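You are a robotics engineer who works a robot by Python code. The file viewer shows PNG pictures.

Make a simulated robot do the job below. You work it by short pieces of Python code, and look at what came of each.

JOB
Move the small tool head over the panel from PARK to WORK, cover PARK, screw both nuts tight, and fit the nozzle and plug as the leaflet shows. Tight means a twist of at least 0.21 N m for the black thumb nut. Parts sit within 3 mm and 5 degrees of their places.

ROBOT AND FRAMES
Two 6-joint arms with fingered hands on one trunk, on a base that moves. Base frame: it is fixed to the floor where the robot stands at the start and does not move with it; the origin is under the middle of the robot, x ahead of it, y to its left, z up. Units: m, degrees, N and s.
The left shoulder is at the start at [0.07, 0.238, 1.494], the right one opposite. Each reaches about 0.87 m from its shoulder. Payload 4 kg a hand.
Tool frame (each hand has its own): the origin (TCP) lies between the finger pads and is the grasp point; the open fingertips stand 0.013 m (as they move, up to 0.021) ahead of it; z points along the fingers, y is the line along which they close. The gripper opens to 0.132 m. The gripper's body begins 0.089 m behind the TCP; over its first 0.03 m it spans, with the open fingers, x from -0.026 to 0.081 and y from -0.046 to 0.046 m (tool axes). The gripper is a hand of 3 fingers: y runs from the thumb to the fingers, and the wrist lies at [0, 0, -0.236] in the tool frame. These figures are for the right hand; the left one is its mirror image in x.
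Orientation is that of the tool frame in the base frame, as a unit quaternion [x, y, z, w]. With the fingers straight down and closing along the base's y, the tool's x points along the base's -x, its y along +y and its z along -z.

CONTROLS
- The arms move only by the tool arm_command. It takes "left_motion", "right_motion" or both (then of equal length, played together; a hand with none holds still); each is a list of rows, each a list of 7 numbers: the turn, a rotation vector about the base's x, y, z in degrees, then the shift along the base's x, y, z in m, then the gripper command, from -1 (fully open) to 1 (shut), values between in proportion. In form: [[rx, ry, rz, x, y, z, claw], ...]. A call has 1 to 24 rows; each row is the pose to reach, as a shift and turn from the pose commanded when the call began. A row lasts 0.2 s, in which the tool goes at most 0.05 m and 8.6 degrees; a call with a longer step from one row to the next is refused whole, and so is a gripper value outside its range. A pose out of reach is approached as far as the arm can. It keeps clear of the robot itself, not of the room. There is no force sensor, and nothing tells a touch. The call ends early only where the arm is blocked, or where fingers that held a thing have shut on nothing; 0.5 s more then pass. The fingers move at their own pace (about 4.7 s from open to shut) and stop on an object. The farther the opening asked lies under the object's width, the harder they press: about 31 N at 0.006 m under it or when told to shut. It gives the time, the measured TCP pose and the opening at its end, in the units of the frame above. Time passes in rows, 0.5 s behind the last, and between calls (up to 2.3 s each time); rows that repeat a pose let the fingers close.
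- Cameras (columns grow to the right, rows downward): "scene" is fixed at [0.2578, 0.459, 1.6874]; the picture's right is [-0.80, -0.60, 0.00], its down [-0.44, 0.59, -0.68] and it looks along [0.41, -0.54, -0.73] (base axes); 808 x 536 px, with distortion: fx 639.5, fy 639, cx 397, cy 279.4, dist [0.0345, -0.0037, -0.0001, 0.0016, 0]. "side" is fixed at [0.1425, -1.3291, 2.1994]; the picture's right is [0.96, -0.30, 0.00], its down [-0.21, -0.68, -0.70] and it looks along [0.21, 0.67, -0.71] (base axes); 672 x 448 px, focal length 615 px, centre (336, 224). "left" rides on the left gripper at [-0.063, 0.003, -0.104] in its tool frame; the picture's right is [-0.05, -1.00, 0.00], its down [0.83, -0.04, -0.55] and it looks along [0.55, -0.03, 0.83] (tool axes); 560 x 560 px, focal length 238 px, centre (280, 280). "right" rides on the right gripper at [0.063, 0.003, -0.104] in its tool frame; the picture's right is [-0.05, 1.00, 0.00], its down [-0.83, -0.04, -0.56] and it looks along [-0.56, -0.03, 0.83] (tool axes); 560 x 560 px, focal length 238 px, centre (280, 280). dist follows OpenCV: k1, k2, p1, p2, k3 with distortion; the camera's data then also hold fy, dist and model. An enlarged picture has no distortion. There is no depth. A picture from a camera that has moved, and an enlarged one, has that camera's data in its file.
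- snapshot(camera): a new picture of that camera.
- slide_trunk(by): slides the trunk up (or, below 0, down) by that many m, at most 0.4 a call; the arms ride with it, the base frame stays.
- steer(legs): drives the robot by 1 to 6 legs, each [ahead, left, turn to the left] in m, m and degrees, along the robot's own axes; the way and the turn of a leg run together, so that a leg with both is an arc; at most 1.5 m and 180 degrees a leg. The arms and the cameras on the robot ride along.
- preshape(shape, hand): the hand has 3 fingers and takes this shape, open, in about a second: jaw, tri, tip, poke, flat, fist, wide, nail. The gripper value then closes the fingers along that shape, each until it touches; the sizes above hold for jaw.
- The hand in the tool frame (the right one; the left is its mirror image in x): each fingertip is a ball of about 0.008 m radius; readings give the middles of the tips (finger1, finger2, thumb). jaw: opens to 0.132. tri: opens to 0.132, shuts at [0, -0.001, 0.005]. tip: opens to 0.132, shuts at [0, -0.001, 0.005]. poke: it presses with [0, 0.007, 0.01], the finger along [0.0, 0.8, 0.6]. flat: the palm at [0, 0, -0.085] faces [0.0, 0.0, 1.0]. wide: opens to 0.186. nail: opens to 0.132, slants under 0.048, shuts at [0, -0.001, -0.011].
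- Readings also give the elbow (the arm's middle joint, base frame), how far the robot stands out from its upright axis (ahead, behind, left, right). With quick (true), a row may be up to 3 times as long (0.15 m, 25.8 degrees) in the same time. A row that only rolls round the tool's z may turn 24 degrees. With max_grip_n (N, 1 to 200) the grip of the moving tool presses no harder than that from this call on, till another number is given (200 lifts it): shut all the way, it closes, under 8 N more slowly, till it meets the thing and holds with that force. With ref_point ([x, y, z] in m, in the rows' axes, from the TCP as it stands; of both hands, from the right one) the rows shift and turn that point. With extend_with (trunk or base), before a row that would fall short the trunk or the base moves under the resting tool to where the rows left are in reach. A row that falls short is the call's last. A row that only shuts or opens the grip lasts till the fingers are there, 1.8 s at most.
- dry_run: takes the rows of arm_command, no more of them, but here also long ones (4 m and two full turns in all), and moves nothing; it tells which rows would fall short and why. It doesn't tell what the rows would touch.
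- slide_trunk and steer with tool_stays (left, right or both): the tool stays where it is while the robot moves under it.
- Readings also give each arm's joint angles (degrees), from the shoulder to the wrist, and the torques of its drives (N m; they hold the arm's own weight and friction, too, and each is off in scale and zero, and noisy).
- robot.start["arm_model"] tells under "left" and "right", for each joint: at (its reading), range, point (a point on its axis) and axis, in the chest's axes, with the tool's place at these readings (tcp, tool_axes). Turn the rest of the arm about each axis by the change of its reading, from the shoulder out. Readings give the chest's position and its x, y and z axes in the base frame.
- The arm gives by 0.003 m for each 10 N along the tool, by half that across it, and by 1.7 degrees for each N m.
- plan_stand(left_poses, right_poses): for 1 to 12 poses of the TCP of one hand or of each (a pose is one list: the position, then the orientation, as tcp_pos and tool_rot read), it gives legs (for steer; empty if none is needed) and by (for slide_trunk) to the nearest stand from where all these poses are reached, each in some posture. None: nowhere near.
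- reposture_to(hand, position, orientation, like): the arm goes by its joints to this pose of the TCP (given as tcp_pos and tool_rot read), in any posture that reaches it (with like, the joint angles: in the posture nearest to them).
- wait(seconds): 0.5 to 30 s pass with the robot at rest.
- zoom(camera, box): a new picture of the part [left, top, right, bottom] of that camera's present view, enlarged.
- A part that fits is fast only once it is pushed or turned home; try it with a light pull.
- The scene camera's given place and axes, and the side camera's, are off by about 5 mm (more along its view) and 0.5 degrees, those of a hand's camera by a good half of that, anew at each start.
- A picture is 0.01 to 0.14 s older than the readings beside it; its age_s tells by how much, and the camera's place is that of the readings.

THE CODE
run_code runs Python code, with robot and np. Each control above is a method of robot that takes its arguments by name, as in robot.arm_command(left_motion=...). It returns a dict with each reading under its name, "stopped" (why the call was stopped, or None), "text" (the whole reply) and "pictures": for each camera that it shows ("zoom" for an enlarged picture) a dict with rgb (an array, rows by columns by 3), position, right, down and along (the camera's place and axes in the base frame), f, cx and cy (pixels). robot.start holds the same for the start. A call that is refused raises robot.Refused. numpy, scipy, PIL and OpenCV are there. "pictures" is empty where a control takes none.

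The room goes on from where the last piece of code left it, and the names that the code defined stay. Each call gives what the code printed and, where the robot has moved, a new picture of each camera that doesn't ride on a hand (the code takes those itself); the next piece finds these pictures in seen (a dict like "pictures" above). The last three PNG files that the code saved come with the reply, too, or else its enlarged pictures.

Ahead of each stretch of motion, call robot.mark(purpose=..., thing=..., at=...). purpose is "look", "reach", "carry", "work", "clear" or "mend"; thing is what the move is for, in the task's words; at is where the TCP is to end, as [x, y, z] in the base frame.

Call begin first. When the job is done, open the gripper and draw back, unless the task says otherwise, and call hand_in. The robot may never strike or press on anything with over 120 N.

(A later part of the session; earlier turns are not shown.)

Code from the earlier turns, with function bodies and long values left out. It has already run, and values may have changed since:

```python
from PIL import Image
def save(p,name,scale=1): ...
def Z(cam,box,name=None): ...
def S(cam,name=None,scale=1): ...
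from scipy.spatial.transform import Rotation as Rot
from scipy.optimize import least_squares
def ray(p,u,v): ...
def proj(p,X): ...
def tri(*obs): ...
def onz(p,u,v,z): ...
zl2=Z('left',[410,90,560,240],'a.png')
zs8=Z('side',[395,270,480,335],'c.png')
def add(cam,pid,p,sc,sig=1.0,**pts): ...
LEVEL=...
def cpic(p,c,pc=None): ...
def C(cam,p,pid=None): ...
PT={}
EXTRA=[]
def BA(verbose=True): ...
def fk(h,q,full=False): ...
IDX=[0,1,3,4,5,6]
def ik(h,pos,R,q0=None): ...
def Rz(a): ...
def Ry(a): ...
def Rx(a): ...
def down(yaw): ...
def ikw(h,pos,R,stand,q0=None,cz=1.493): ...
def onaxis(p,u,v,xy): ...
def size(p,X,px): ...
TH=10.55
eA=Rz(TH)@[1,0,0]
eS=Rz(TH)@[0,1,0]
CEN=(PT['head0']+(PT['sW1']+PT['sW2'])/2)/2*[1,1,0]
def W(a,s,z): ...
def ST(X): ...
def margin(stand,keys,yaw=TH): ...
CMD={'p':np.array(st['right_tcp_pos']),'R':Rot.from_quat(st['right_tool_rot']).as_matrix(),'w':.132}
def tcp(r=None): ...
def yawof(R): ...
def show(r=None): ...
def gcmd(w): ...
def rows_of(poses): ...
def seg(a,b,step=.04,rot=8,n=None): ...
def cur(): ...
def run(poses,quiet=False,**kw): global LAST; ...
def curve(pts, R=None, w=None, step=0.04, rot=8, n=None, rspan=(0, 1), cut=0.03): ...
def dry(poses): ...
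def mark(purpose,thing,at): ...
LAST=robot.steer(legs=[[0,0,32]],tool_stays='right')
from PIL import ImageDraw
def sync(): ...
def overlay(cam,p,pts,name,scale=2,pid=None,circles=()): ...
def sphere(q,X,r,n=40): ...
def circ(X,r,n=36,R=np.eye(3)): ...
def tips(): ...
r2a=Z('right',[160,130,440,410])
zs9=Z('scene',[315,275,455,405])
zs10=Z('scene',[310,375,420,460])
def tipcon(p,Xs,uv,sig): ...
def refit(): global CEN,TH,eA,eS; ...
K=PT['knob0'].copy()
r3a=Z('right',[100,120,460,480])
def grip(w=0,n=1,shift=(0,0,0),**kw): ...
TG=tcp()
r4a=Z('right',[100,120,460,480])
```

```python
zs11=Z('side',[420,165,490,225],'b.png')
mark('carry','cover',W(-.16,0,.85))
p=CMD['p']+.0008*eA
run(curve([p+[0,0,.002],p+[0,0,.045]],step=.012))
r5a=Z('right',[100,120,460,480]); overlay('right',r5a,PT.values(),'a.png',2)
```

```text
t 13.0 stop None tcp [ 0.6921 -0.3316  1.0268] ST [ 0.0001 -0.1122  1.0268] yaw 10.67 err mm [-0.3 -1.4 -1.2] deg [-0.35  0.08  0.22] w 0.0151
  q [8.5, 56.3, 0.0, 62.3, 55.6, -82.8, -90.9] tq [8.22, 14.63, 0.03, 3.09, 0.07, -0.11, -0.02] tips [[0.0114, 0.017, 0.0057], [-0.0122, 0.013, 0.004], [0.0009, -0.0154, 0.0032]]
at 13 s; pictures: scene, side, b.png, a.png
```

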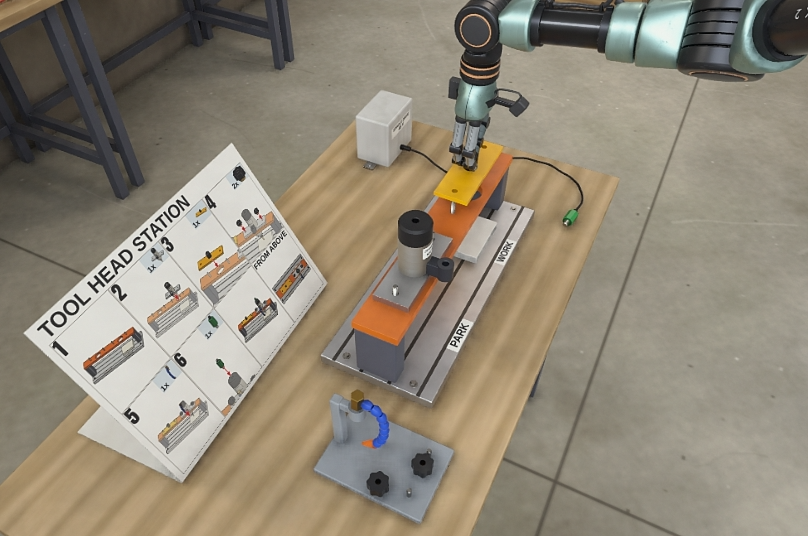

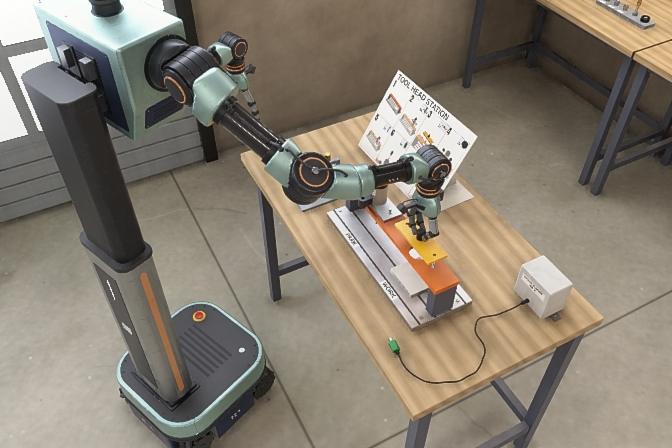

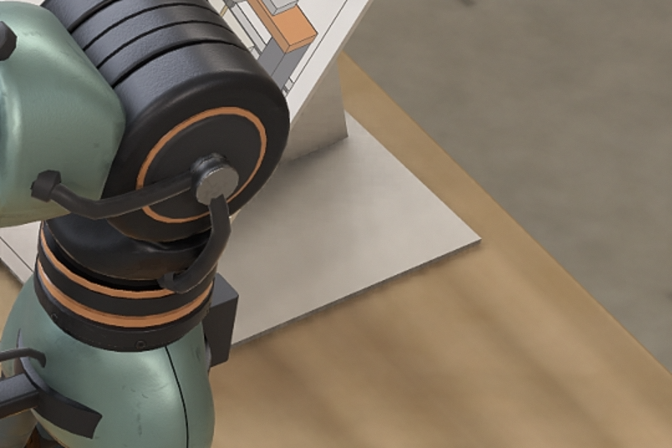

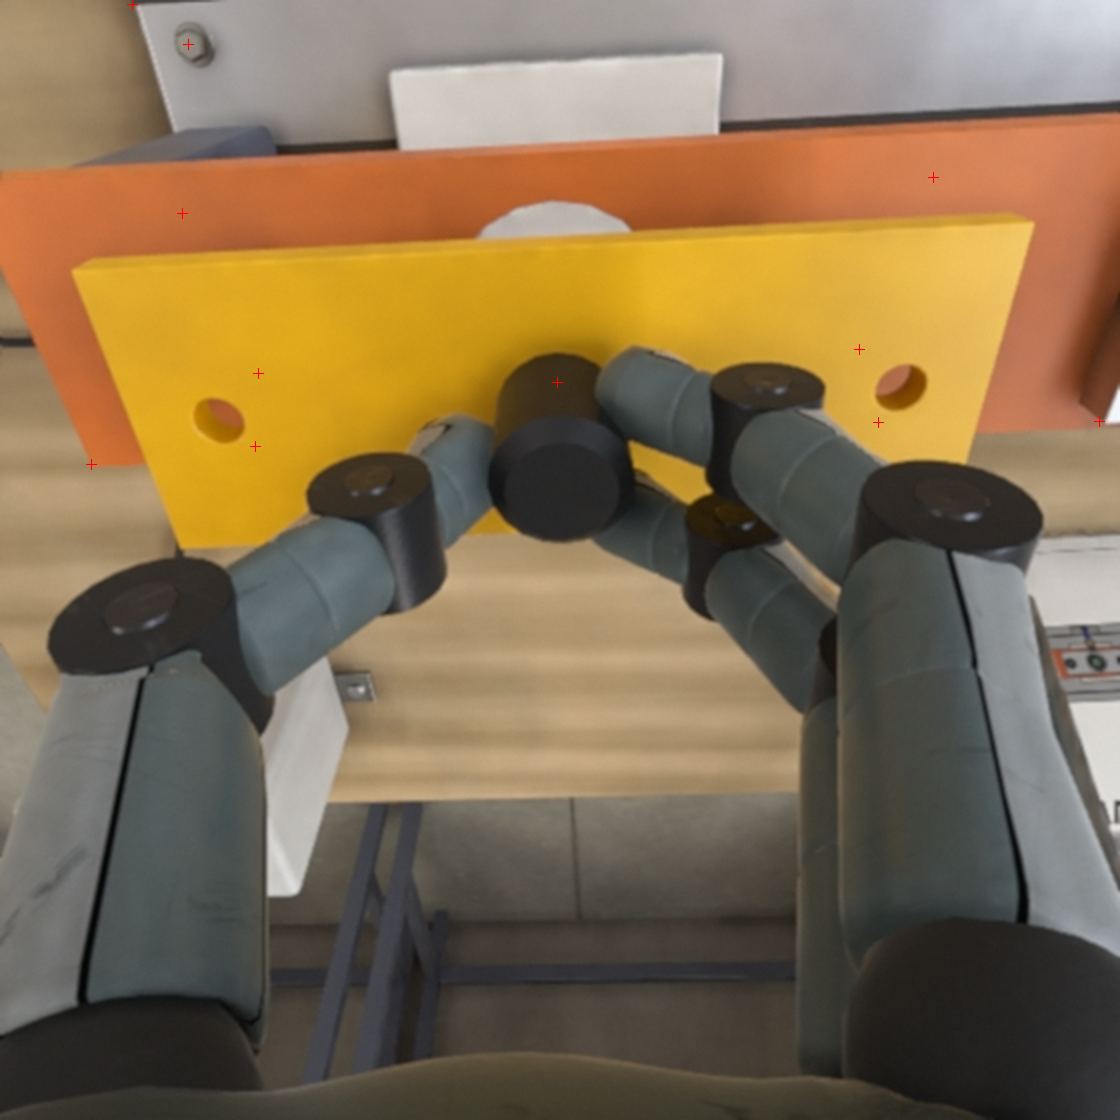

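```python
def fitpose(obs,p0,R0=None,prior=None):
    # obs: (corrected pic, model point, u, v)
    R0=Rz(TH) if R0 is None else R0
    def f(x):
        R=Rot.from_rotvec(x[:3]).as_matrix()@R0
        r=[proj(q,p0+x[3:]+R@np.array(m))-[u,v] for q,m,u,v in obs]
        if prior: r.append(x[:2]/np.radians(prior))
        return np.concatenate(r)
    s=least_squares(f,np.zeros(6),x_scale=.001)
    R=Rot.from_rotvec(s.x[:3]).as_matrix()@R0; p=p0+s.x[3:]
    print('fit ST',ST(p),'rot(a,s,z)',np.degrees(Rz(-TH)@Rot.from_matrix(R@Rz(-TH)).as_rotvec()).round(2),'rms',np.sqrt((s.fun**2).mean()).round(2),'max',np.abs(s.fun).max().round(2))
    return p,R
for n in ('cvFL','cvFR','cvBL','cvBR','knob0','beamFR','hpFR0','hpFL0','hpBR0','head0','hold0','slotPa'): print(n,ST(PT[n]))
CV=dict(FL=(-.03,.0828,0),FR=(-.03,-.0828,0),BL=(.03,.0828,0),BR=(.03,-.0828,0),hL=(0,.0658,0),hR=(0,-.0658,0),knob=(0,0,.032))
q=C('right',r5a)
pc,Rc=fitpose([(q,CV[k],u/2,v/2) for k,(u,v) in dict(FL=(1034,222),FR=(72,271),BR=(181,548),hL=(901,387),hR=(219,420),knob=(561,493)).items()],W(0,-.11,1.0))
pt,Rt=tcp(); print('cover in tool',Rt.T@(pc-pt))
print('leaflet foot',tri((C('side',zs11),481,238),(C('right',r2a,'R2'),825/2,900/2)))
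print('plate bottom',onaxis(C('side',zs8),163,427,W(-.099,-.249,0)),onaxis(C('left',zl2,'L0'),137/2,822/2,W(-.099,.2495,0)))
```

```text
cvFL [-0.0301 -0.0264  0.9631]
cvFR [-0.0301 -0.1919  0.9632]
cvBL [ 0.0295 -0.0269  0.9631]
cvBR [ 0.0296 -0.1919  0.9632]
knob0 [ 0.0001 -0.1091  0.9947]
beamFR [-0.0377 -0.244   0.9552]
hpFR0 [-0.0298  0.0272  0.967 ]
hpFL0 [-0.0298  0.1927  0.967 ]
hpBR0 [0.0296 0.0272 0.967 ]
head0 [-0.0002  0.1099  1.0613]
hold0 [-0.0521  0.11    0.9952]
slotPa [-0.0778  0.2487  0.8403]
fit ST [-0.0007 -0.1088  1.0063] rot(a,s,z) [-1.45 -0.91 -0.11] rms 0.48 max 0.89
cover in tool [0.0007 0.0035 0.0204]
leaflet foot (array([ 1.0173, -0.0525,  0.8236]), array([0.0025, 0.0025]))
plate bottom (array([ 0.6212, -0.4851,  0.8237]), np.float64(0.001988491269147205)) (array([0.5298, 0.0058, 0.8231]), np.float64(0.0008427667787374804))
at 13 s; pictures: none, as the robot has not moved
```

```python
def chk(poses,every=1):
    c=np.array(LAST['chest position']); A=np.array(LAST['chest axes']).T; q=np.array(LAST['right_joint angles'])
    for i,(p,R,w) in enumerate(poses):
        q,e=ik('right',A.T@(p-c),A.T@R,q)
        if i%every==0 or e>.5 or i==len(poses)-1: print(i,ST(p),q.round(0),round(e,1))
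ZT=.822
Rl=Rz(TH)@Rc.T@CMD['R']
goal=W(-.165,.06,ZT+.008+.0204)
path=curve([W(-.08,-.07,1.015),W(-.165,.06,.93),goal+[0,0,.008]],Rl,cut=.05)
path+=seg(path[-1],(goal,Rl,0),n=2)
chk(path)
```

```text
0 [-0.016  -0.1024  1.0253] [  3.  58.   0.  68.  59. -81. -87.] 0.0
1 [-0.0386 -0.091   1.0217] [ -5.  62.   0.  75.  64. -78. -81.] 0.0
2 [-0.0644 -0.0754  1.0154] [-14.  65.   0.  83.  68. -73. -75.] 0.0
3 [-0.0885 -0.0538  1.0039] [-20.  67.   0.  89.  67. -69. -69.] 0.0
4 [-0.1078 -0.0274  0.9872] [-21.  63.   0.  93.  62. -70. -65.] 0.0
5 [-0.1258  0.0001  0.9692] [-21.  57.   0.  96.  56. -72. -63.] 0.0
6 [-0.1435  0.0271  0.9515] [-21.  50.   0.  98.  49. -75. -61.] 0.0
7 [-0.1585  0.0501  0.9311] [-20.  43.   0.  99.  43. -76. -62.] 0.0
8 [-0.1647  0.0596  0.9028] [-18.  37.   0.  95.  38. -76. -65.] 0.0
9 [-0.165   0.06    0.8773] [-17.  34.   0.  90.  36. -73. -69.] 0.0
10 [-0.165   0.06    0.8584] [-15.  32.   0.  85.  34. -71. -71.] 0.0
11 [-0.165   0.06    0.8544] [-15.  31.   0.  84.  34. -71. -72.] 0.0
12 [-0.165   0.06    0.8504] [-14.  31.   0.  83.  33. -70. -72.] 0.0
at 13 s; pictures: none, as the robot has not moved
```

```python
mark('carry','cover',goal)
run(path)
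r6a=Z('right',[100,120,460,480]); overlay('right',r6a,PT.values(),'a.png',1.5)
Z('scene',[450,290,570,410],'b.png');
```

```text
clock: 15.4
left_tcp_pos: [0.3545, 0.428, 0.9866]
left_tool_rot: [-0.282, 0.959, 0.0, -0.002]
left_gripper_width: 0.132
left_shape: jaw
left_fingertips: [[-0.0121, 0.0741, 0.005], [0.0122, 0.0734, 0.0056], [-0.0003, -0.075, 0.0042]]
left_joint angles: [20.8, -9.3, 0.0, 77.0, -8.7, -98.0, 92.1]
left_joint torques: [12.04, -2.58, 0.3, 6.82, -0.01, 0.03, -0.04]
left_elbow: [0.0785, 0.2695, 1.2078]
right_tcp_pos: [0.4985, -0.1913, 0.8855]
right_tool_rot: [-0.093, 0.996, 0.011, -0.012]
right_gripper_width: 0.0
right_shape: tri
right_fingertips: [[0.012, 0.0043, 0.0048], [-0.012, 0.0057, 0.005], [-0.0007, -0.0071, 0.004]]
right_joint angles: [-17.1, 35.1, 0.0, 91.1, 36.5, -74.3, -67.7]
right_joint torques: [2.62, 7.66, -0.16, 4.48, 0.05, -0.06, 0.09]
right_elbow: [0.2458, -0.3429, 1.2355]
right joints allow a turn about the tool's z of: [240.0, -100.0]
trunk travel left (down, up): [-0.94, 0.0]
robot x, y, heading: [0.0046, 0.0005, 32.9]
stands out: [0.616, 0.256, 0.299, 0.5]
chest position: [0.0036, 0.0008, 1.4937]
chest axes: [[0.8417, 0.54, -0.0021], [-0.54, 0.8417, 0.0011], [0.0023, 0.0002, 1.0]]
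stopped in row 10 (right hand): the held thing left the tool; the commanded pose is now the measured one
t 15.4 stop stopped in row 10 (right hand): the held thing left the tool; the commanded pose is now the measured one tcp [ 0.4985 -0.1913  0.8855] ST [-0.1648  0.0609  0.8855] yaw 10.68 err mm [ 0.   1.  35.1] deg [-0.13  0.32  0.12] w 0.0
  q [-17.1, 35.1, 0.0, 91.1, 36.5, -74.3, -67.7] tq [2.62, 7.66, -0.16, 4.48, 0.05, -0.06, 0.09] tips [[0.012, 0.0043, 0.0048], [-0.012, 0.0057, 0.005], [-0.0007, -0.0071, 0.004]]
at 15 s; pictures: scene, side, a.png, b.png
```

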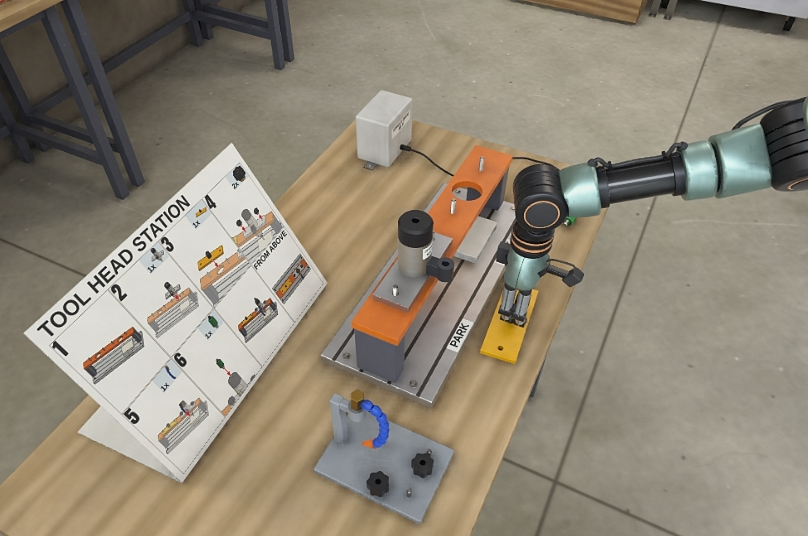

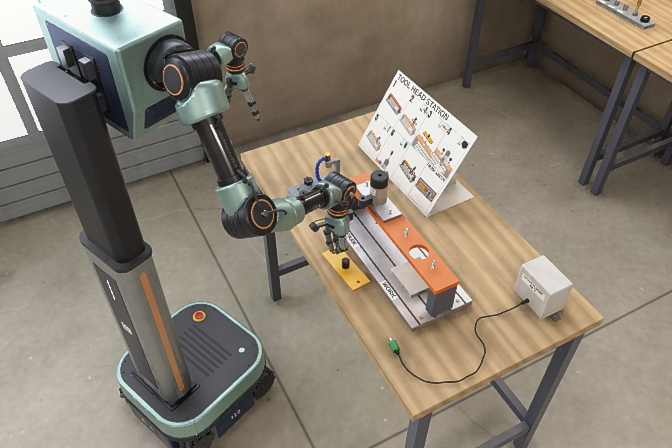

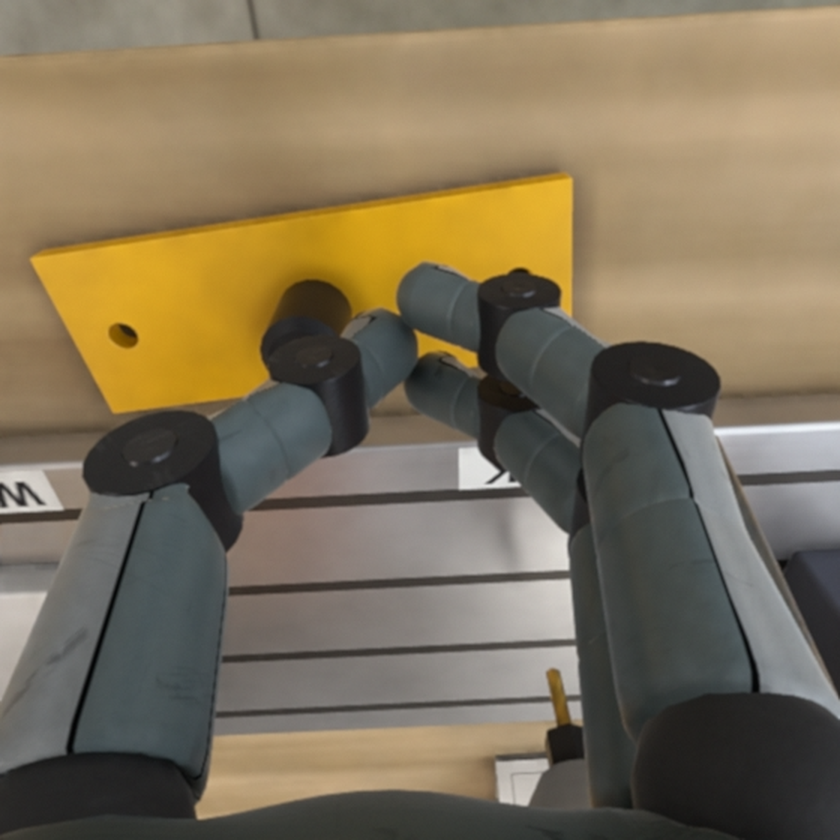

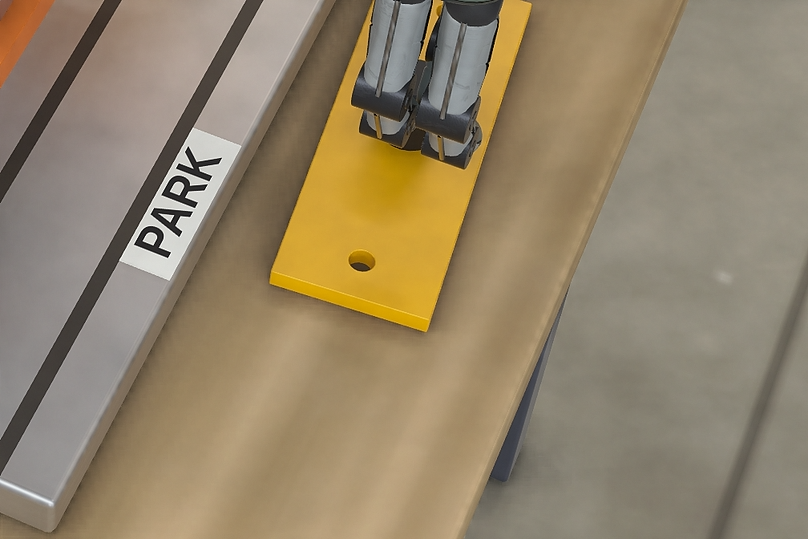

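```python
sync()
zs12=Z('side',[315,240,385,300],'a.png'); zs13=Z('scene',[450,290,570,410])
zs14=Z('scene',[430,140,530,230],'b.png'); zs15=Z('side',[390,220,460,280],'c.png')
q=C('right',r6a); q2=C('scene',zs13)
pcv,Rcv=fitpose([(q,CV[k],u/1.5,v/1.5) for k,(u,v) in dict(FL=(573,177),FR=(30,259),BR=(114,413),hR=(123,335)).items()]+[(q2,CV[k],u,v) for k,(u,v) in dict(FL=(431,318),BL=(271,271),hL=(362,261)).items()],W(-.16,.03,.83))
q=C('right',r4a)
pc4,_=fitpose([(q,CV[k],u/2,v/2) for k,(u,v) in dict(FL=(1048,231),FR=(67,278),BR=(179,552),knob=(555,508)).items()],W(0,-.11,.963))
print(TG[1].T@(pc4-TG[0]))
```

```text
fit ST [-0.1496  0.0298  0.8283] rot(a,s,z) [0.05 0.76 5.11] rms 0.67 max 1.32
fit ST [-0.0003 -0.1094  0.9637] rot(a,s,z) [-0.13 -0.22 -0.06] rms 0.5 max 0.9
[0.0015 0.0016 0.0197]
at 15 s; pictures: a.png, b.png, c.png
```

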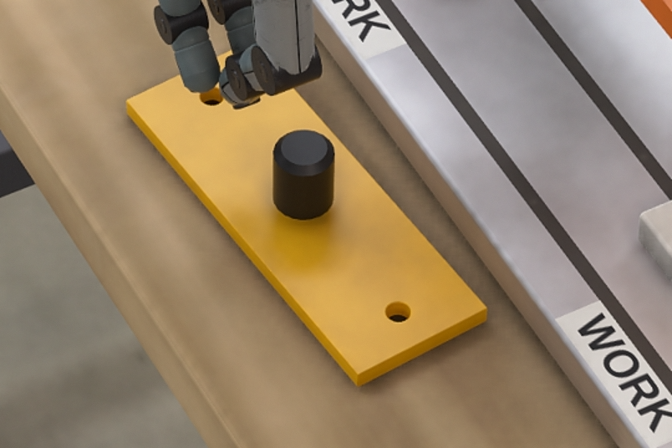

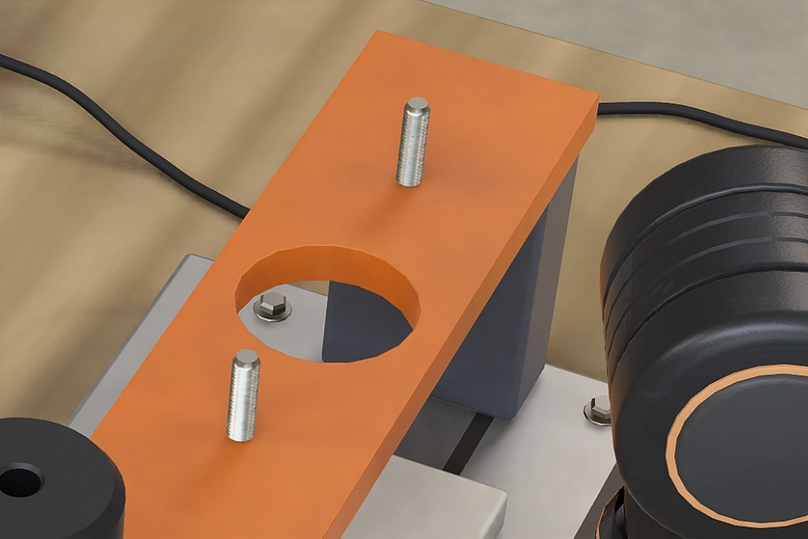

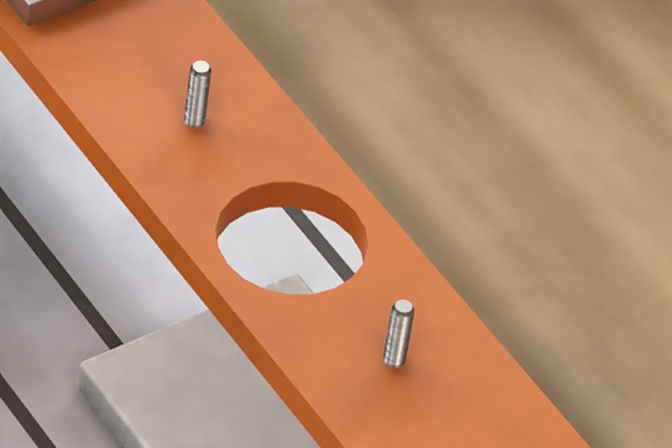

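```python
add('scene',None,zs14,1,sW1=(246,356),sW2=(417.5,103),beamFR=(599,95),beamBR=(378,30))
add('side',None,zs15,1,sW1=(200.5,66),sW2=(402.5,306))
BA(verbose=['head0']); refit()
HG=PT['head0']-.0006*eS+.0005*eA; HG[2]=1.024
mark('reach','tool head',HG)
LAST=robot.preshape(shape='jaw',hand='right'); CMD['w']=.132; show()
path=curve([W(-.12,.10,1.02),W(-.04,.11,1.035),HG],down(TH),.075,cut=.05)
chk(path,2)
run(path,max_grip_n=200)
r7a=Z('right',[60,100,500,540]); overlay('right',r7a,PT.values(),'a.png',2); T7=tcp()
Z('scene',[360,180,480,320],'b.png');
```

```text
cost 33.70943532292771 318 144
scene [-0.0896  0.0847 -0.1146] [1.4408 0.9183 1.1934]
side [ 0.0396  0.0891 -0.0146] [0.2635 2.562  0.3222]
left [ 0.1638 -0.1338 -0.0476] [ 0.0978 -0.543  -3.1795]
right [ 0.0934 -0.0466 -0.0045] [ 1.9655 -0.6704 -3.6363]
head0 [ 0.6515 -0.1132  1.0613] [0.8 0.6 1.1]
TH 10.463246389474886 CEN [ 0.6716 -0.2213  0.    ] zstud 0.9841725537859619
t 16.3 stop None tcp [ 0.4981 -0.1915  0.8854] ST [-0.1652  0.0608  0.8854] yaw 10.68 err mm [-0.4 -0.2 -0.1] deg [ 0.01 -0.11 -0.  ] w 0.1204
  q [-17.1, 35.0, 0.0, 91.1, 36.4, -74.2, -67.7] tq [2.86, 7.86, 0.11, 4.39, 0.08, -0.11, 0.06] tips [[0.0115, 0.0672, 0.0081], [-0.0116, 0.0657, 0.0081], [0.0, -0.0692, 0.0064]]
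0 [-0.159  0.066  0.903] [-16.  36.   0.  93.  37. -77. -66.] 0.0
2 [-0.1411  0.0816  0.9567] [-14.  40.   0. 101.  40. -84. -61.] 0.0
4 [-0.1083  0.0998  1.0161] [ -7.  42.   0. 105.  42. -94. -58.] 0.0
6 [-0.0444  0.109   1.0327] [   7.   36.    0.   93.   36. -100.  -66.] 0.0
8 [0.0003 0.1093 1.024 ] [ 16.  32.   0.  81.  30. -98. -73.] 0.0
t 19.4 stop None tcp [ 0.6541 -0.1132  1.0219] ST [0.0024 0.1095 1.0219] yaw 10.44 err mm [ 2.   0.5 -2.1] deg [ 0.1   0.12 -0.02] w 0.0752
  q [15.5, 32.0, 0.0, 81.5, 31.2, -98.2, -72.4] tq [9.84, 7.37, 0.1, 5.22, 0.13, 0.01, 0.07] tips [[0.0121, 0.0452, 0.0045], [-0.0121, 0.0453, 0.005], [-0.0003, -0.0467, 0.0044]]
at 19 s; pictures: scene, side, a.png, b.png
```

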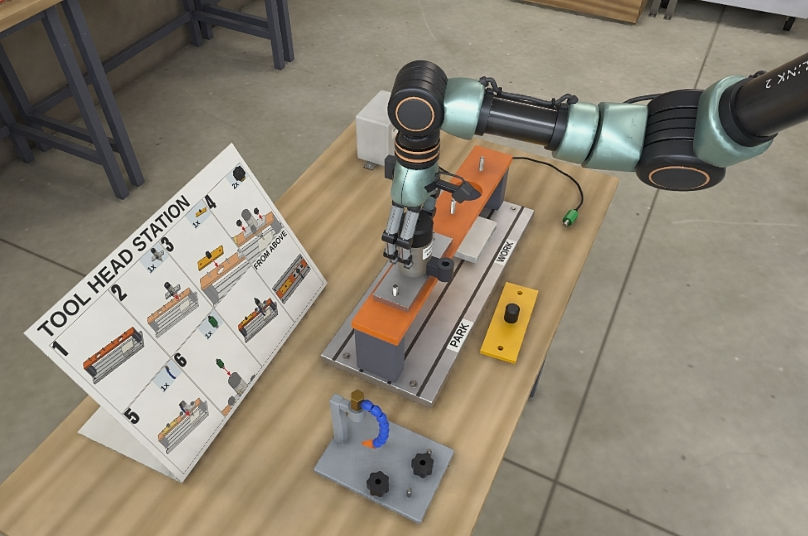

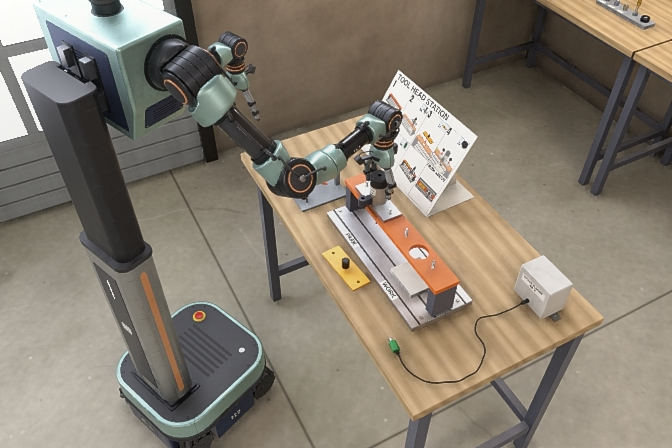

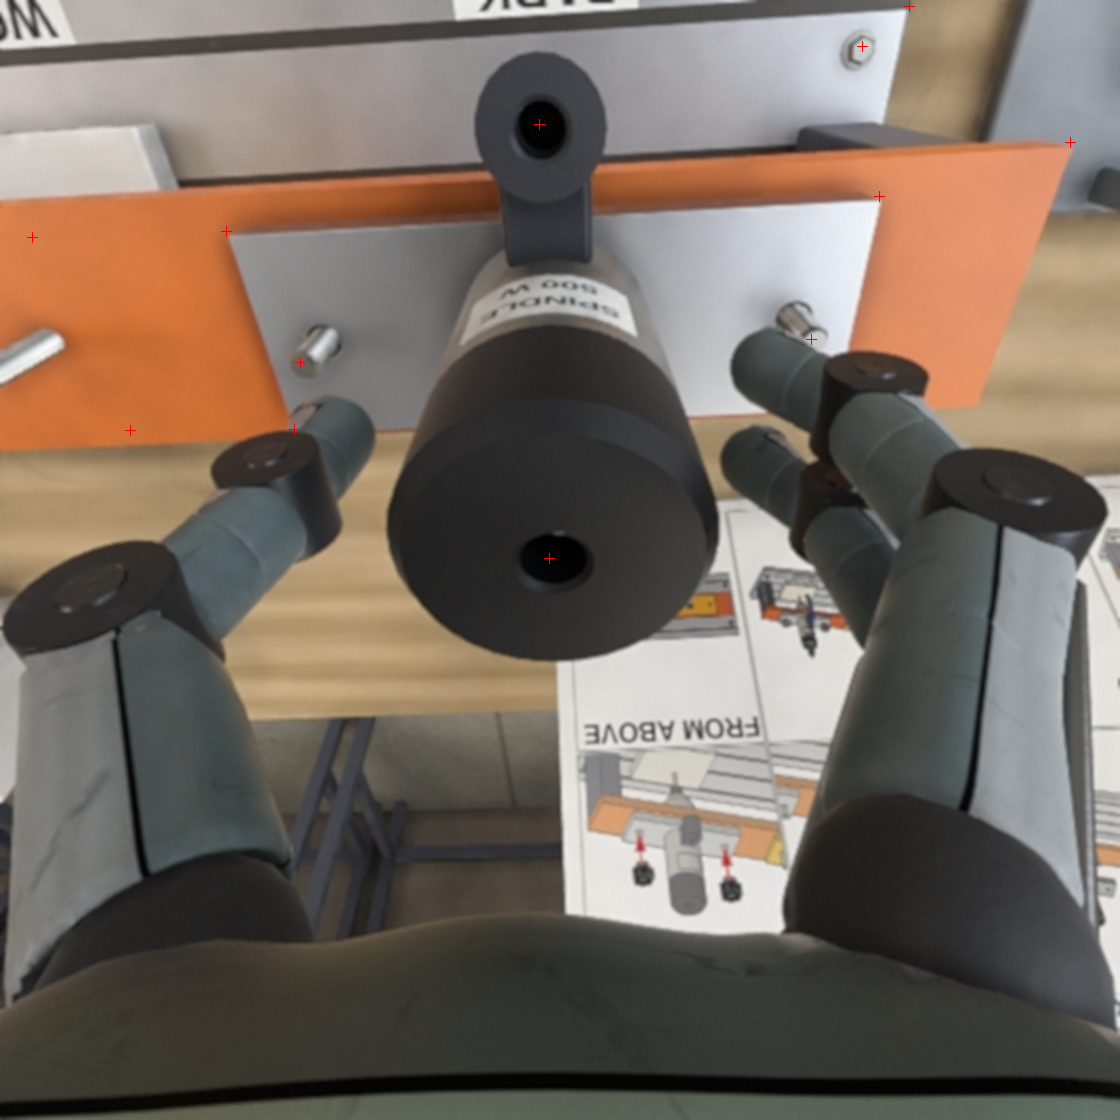

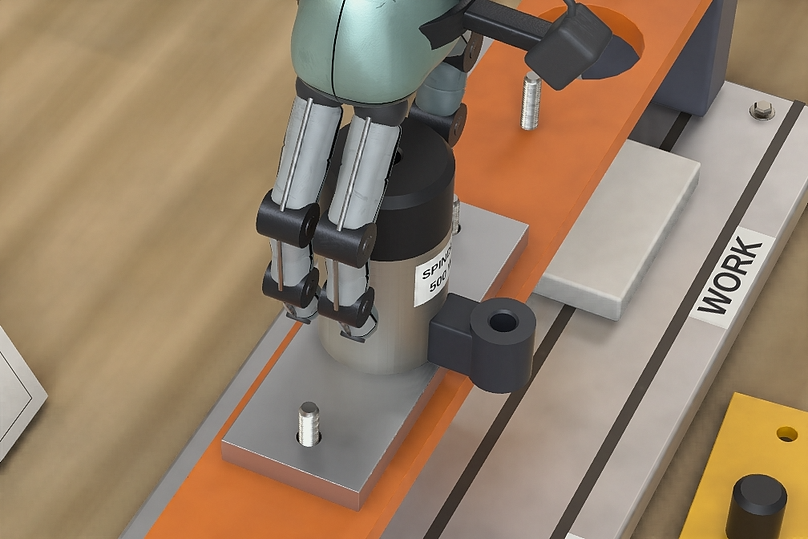

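```python
sync()
add('right','R7',r7a,2,hold0=(541,127),head0=(555,561),hpFR0=(229,236),hpFL0=(880,200),beamFL=(1071,146),sP2=(305,366),boltP=(861,49))
BA(verbose=['head0']); refit()
HG=PT['head0']-.0007*eS; HG[2]=1.022
mark('reach','tool head',HG)
run([(HG,down(TH),.042)]*3)
TGH=tcp()
r8a=Z('right',[60,100,500,540]); overlay('right',r8a,PT.values(),'a.png',2)
```

```text
cost 36.48346497526573 338 150
scene [-0.0774  0.1088 -0.0798] [0.6706 1.215  0.5889]
side [0.0616 0.1054 0.0103] [-0.1925  3.0914 -0.428 ]
left [ 0.1701 -0.1483 -0.0328] [-0.3665 -0.7871 -3.4424]
right [ 0.0737 -0.0537  0.0434] [ 1.9464 -0.7442 -3.8152]
head0 [ 0.6517 -0.1129  1.0612] [0.7 0.5 1. ]
TH 10.422576541955598 CEN [ 0.6718 -0.2212  0.    ] zstud 0.9840769725451685
t 20.4 stop None tcp [ 0.6504 -0.1132  1.0223] ST [-0.0015  0.1101  1.0223] yaw 10.44 err mm [-1.4  0.4  0.3] deg [-0.33 -0.15  0.02] w 0.0453
  q [14.9, 32.0, 0.0, 82.5, 30.9, -98.4, -71.9] tq [10.59, 7.27, -0.02, 5.01, -0.08, 0.04, -0.02] tips [[0.0119, 0.0304, 0.0048], [-0.012, 0.0306, 0.0049], [0.0001, -0.0313, 0.0038]]
at 20 s; pictures: scene, side, a.png
```

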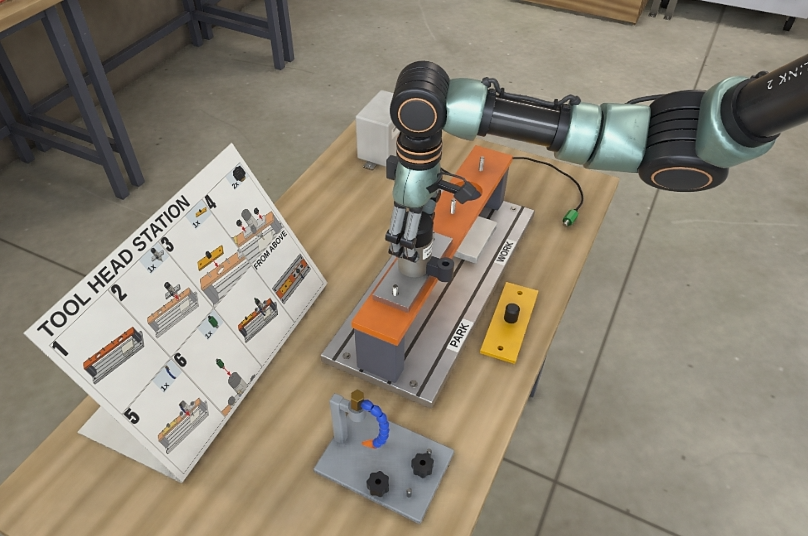

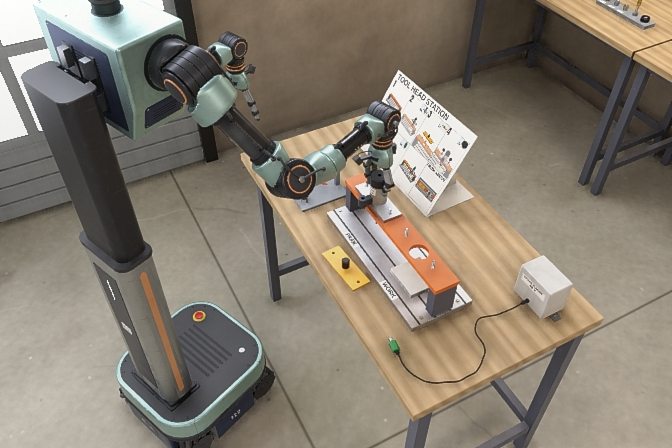

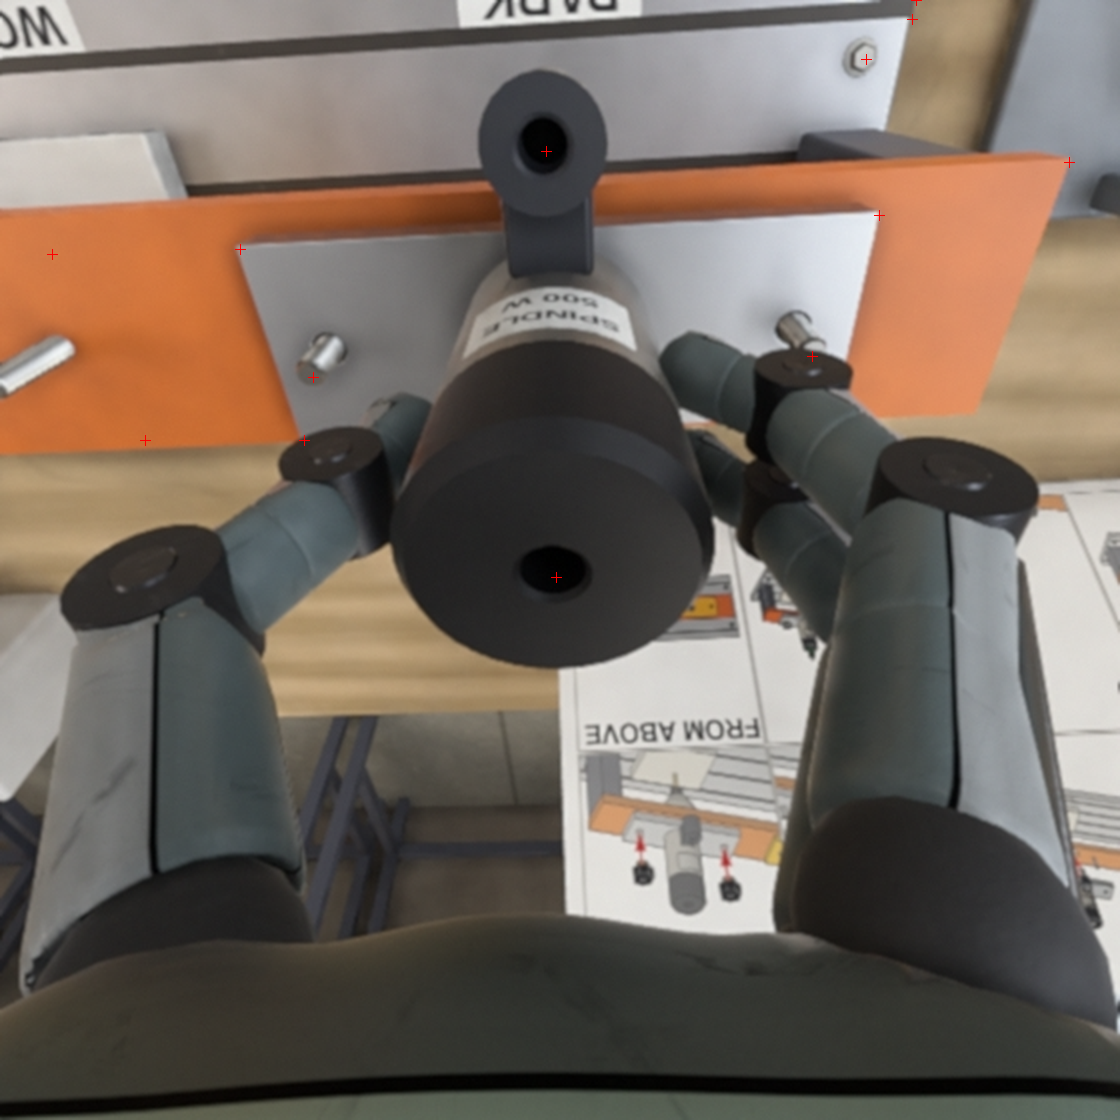

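```python
mark('carry','tool head',W(0,-.11,1.022))
run(curve([CMD['p']+[0,0,.016]],step=.006))
r9a=Z('right',[60,100,500,540]); overlay('right',r9a,[],'a.png',2)
```

```text
t 21.7 stop None tcp [ 0.6505 -0.1141  1.0402] ST [-0.0016  0.1091  1.0402] yaw 10.44 err mm [-1.3 -0.5  2.2] deg [-0.34 -0.03  0.02] w 0.0438
  q [15.2, 33.2, 0.0, 85.1, 32.2, -100.9, -70.7] tq [14.15, 9.14, 0.3, 6.77, -0.06, 0.33, 0.04] tips [[0.0124, 0.0297, 0.0052], [-0.0121, 0.0319, 0.0051], [0.0001, -0.0313, 0.0038]]
at 22 s; pictures: scene, side, a.png
```

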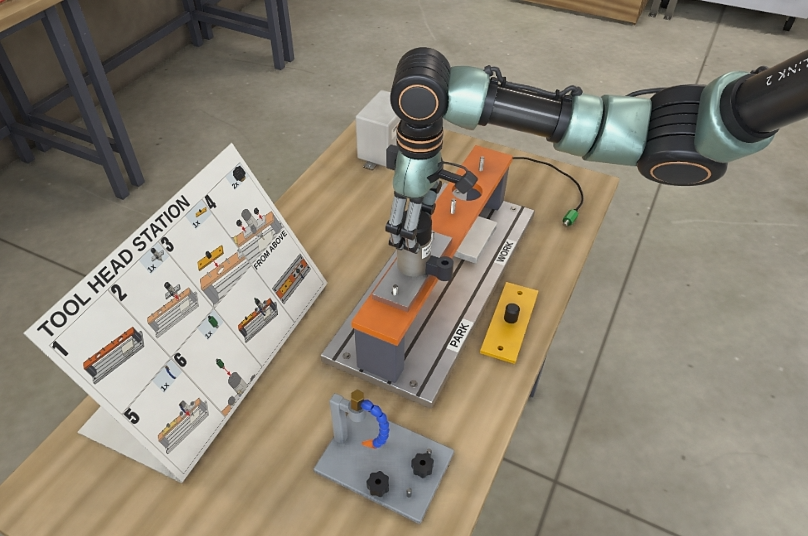

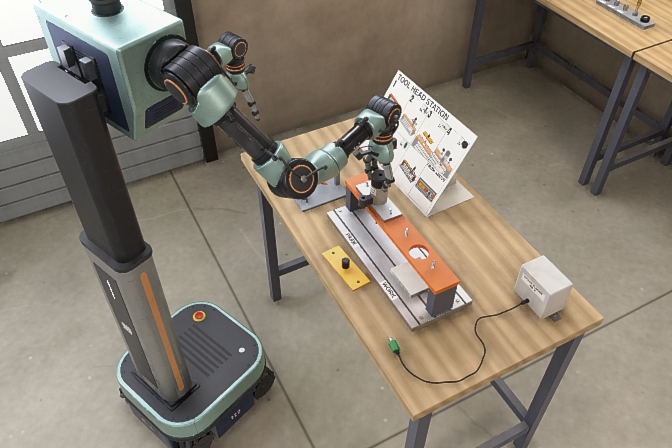

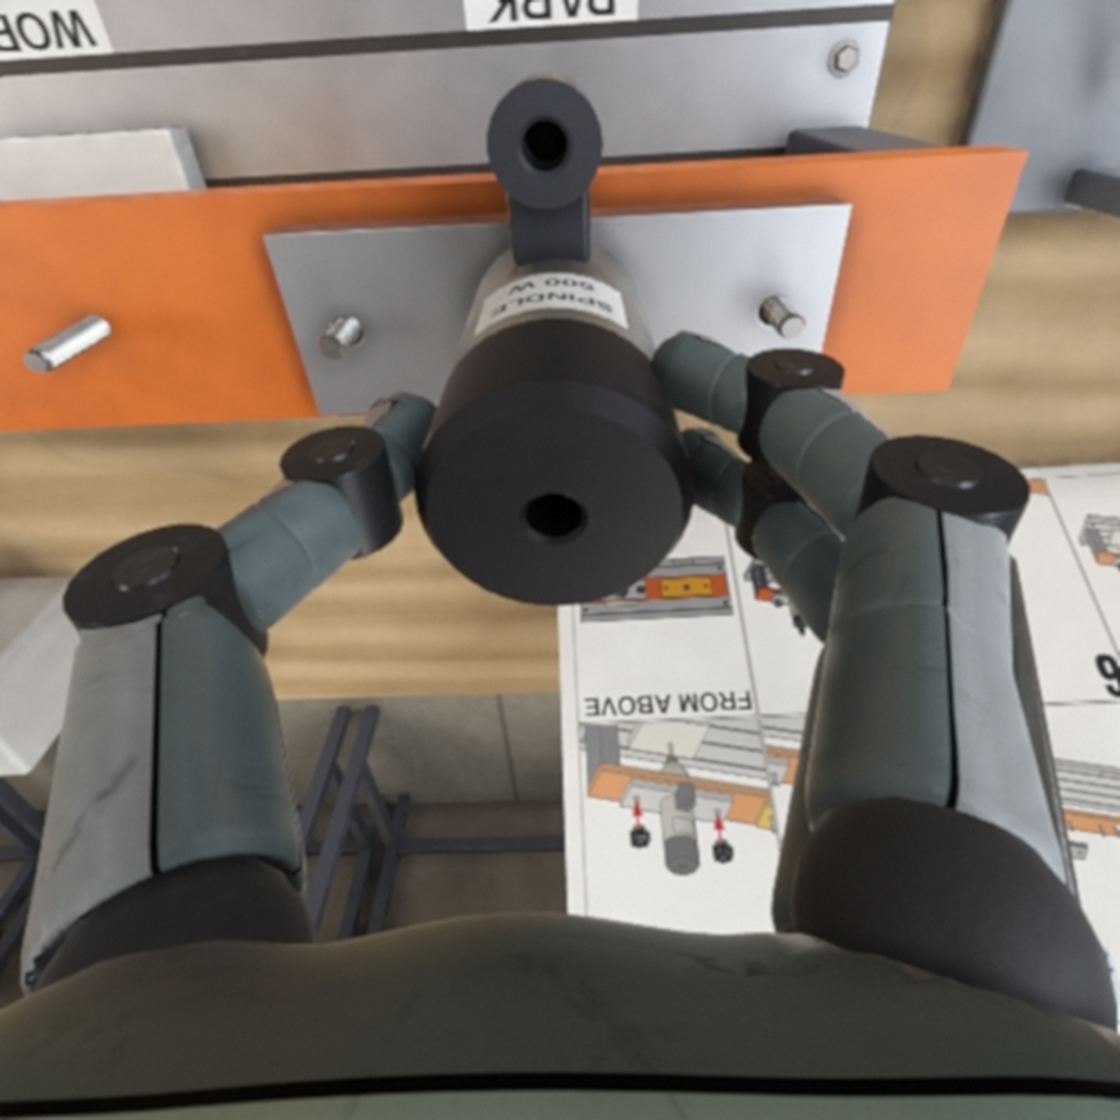

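```python
def jac(r=None):
    r=r or LAST
    q=np.array(r['right_joint angles'],float); A=np.array(r['chest axes']).T; p0,R0_=fk('right',q); J=[]
    for i in IDX:
        q2=q.copy(); q2[i]+=.01; p,R=fk('right',q2)
        J.append(np.r_[A@(p-p0),A@Rot.from_matrix(R@R0_.T).as_rotvec()]/np.radians(.01))
    return np.array(J)
def wrench(tq0,r=None):
    r=r or LAST
    d=(np.array(r['right_joint torques'])-np.array(tq0))[IDX]
    w=np.linalg.solve(jac(r),d); return np.r_[Rz(-TH)@w[:3],Rz(-TH)@w[3:]]
print(wrench([10.59, 7.27, -0.02, 5.01, -0.08, 0.04, -0.02])); print(jac())
zz=Z('scene',[375,195,465,295]); 
h=PT['head0']
overlay('scene',zz,tips(),'a.png',1.5,circles=[circ(h-[0,0,.003],.026),circ(h-[0,0,.03],.026),circ(h-[0,0,.094],.025)])
zz2=Z('side',[350,150,420,220]); overlay('side',zz2,tips(),'b.png',1.5)
```

```text
[ 2.2515 -1.0081  7.0336  0.371   0.2768 -0.0593]
[[ 0.3802  0.2432  0.4132  0.5399 -0.8417 -0.0014]
 [ 0.2479 -0.4876  0.2002 -0.8124 -0.5207 -0.2622]
 [ 0.0818  0.215   0.2676  0.3313 -0.7824  0.5272]
 [-0.1156  0.2013 -0.0011  0.8505  0.4896  0.1922]
 [ 0.205   0.1178  0.0007  0.4981 -0.8671  0.0051]
 [-0.      0.0001 -0.      0.0054 -0.0028 -1.    ]]
at 22 s; pictures: a.png, b.png
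```

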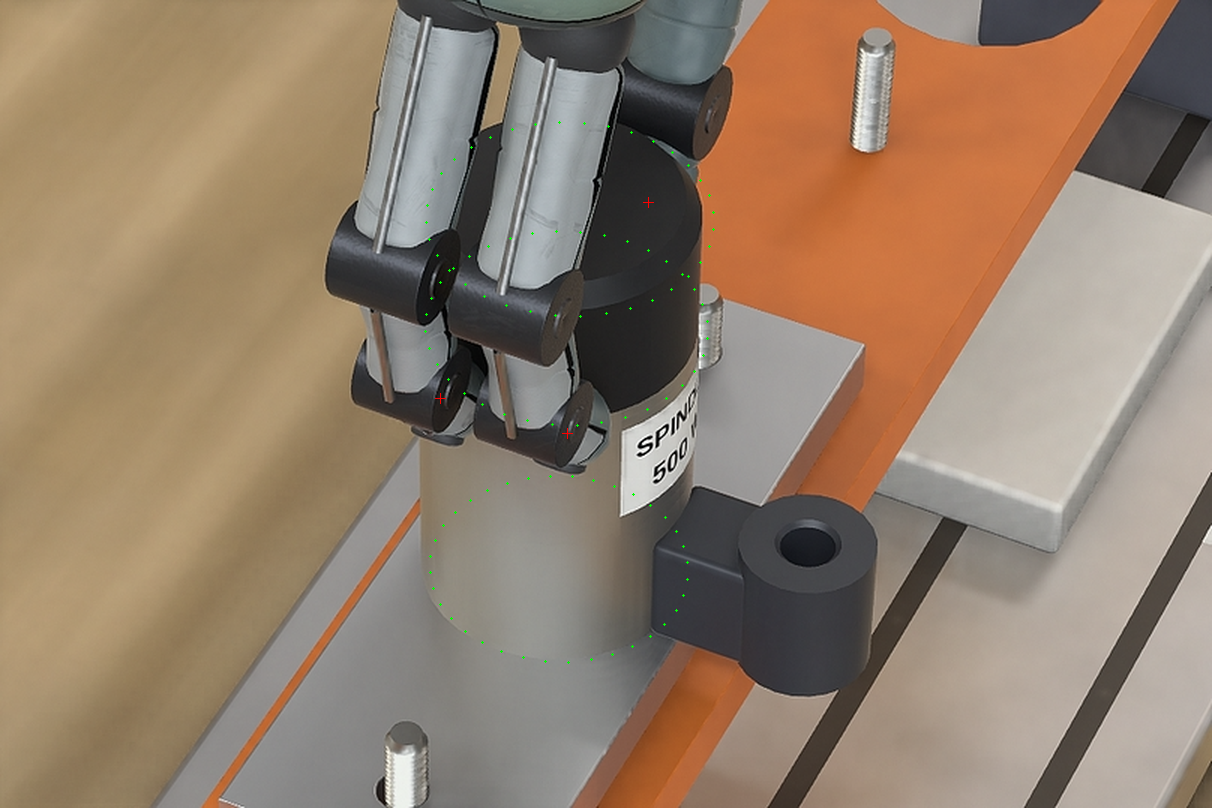

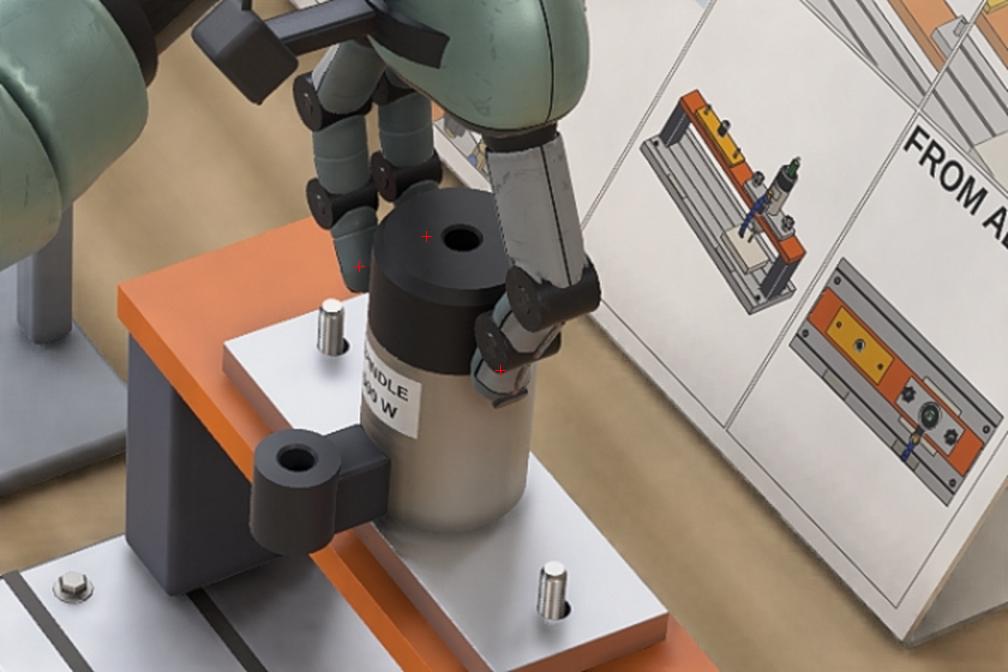

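```python
HD=dict(FL=(-.0298,.0828,0),FR=(-.0298,-.0828,0),BL=(.0298,.0828,0),BR=(.0298,-.0828,0),hL=(0,.0658,0),hR=(0,-.0658,0),top=(0,0,.0943),hold=(-.052,0,.0282))
def ob(cam,p,M,sc,**pts):
    q=C(cam,p); return [(q,M[k],u/sc,v/sc) for k,(u,v) in pts.items()]
ph,Rh=fitpose(ob('scene',zz,HD,1.5,FR=(865,345),BL=(220,800),hold=(808,542))+ob('side',zz2,HD,1.5,FL=(223,342),BR=(667,611),hold=(295,458),top=(462,238)),W(0,.11,.967))
ph,Rh=fitpose(ob('right',r9a,HD,2,FR=(264,236),FL=(851,204),BR=(318,415),hold=(544,145),top=(557,518)),W(0,.11,.967))
pt,Rt=tcp(); print(Rt.T@(ph+Rh@[0,0,.068]-pt))
ph,Rh=fitpose(ob('right',r8a,HD,2,FR=(239,245),FL=(879,210),hold=(543,146),top=(555,574)),W(0,.11,.967))
print(ST(PT['hpFR0']))
```

```text
fit ST [0.0007 0.1098 0.9677] rot(a,s,z) [0.14 1.05 0.17] rms 0.52 max 1.05
fit ST [0.0001 0.1093 0.9694] rot(a,s,z) [-0.25  0.65 -0.08] rms 0.48 max 0.83
[-0.0025  0.0005  0.0028]
fit ST [-0.0012  0.1098  0.9664] rot(a,s,z) [-0.04  0.42  0.14] rms 0.24 max 0.35
[-0.0298  0.0272  0.9669]
at 22 s; pictures: none, as the robot has not moved
```

```python
HG=W(0.0003,.109,1.018)
mark('mend','tool head',HG)
p,R,_=cur()
run([(p,R,.056)]+seg((p,R,.056),(HG,R,.056),n=3),quiet=False)
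r10a=Z('right',[60,100,500,540]); overlay('right',r10a,PT.values(),'a.png',2)
```

```text
t 23.7 stop None tcp [ 0.6513 -0.1127  1.0197] ST [-0.0005  0.1104  1.0197] yaw 10.55 err mm [-1.1  1.2  1.7] deg [-0.34 -0.03  0.13] w 0.0552
  q [15.1, 31.7, 0.0, 81.8, 30.5, -97.9, -72.3] tq [9.28, 7.68, 0.15, 5.34, 0.04, -0.06, 0.07] tips [[0.0119, 0.0358, 0.0047], [-0.0118, 0.0359, 0.0064], [-0.0001, -0.0362, 0.0043]]
at 24 s; pictures: scene, side, a.png
```

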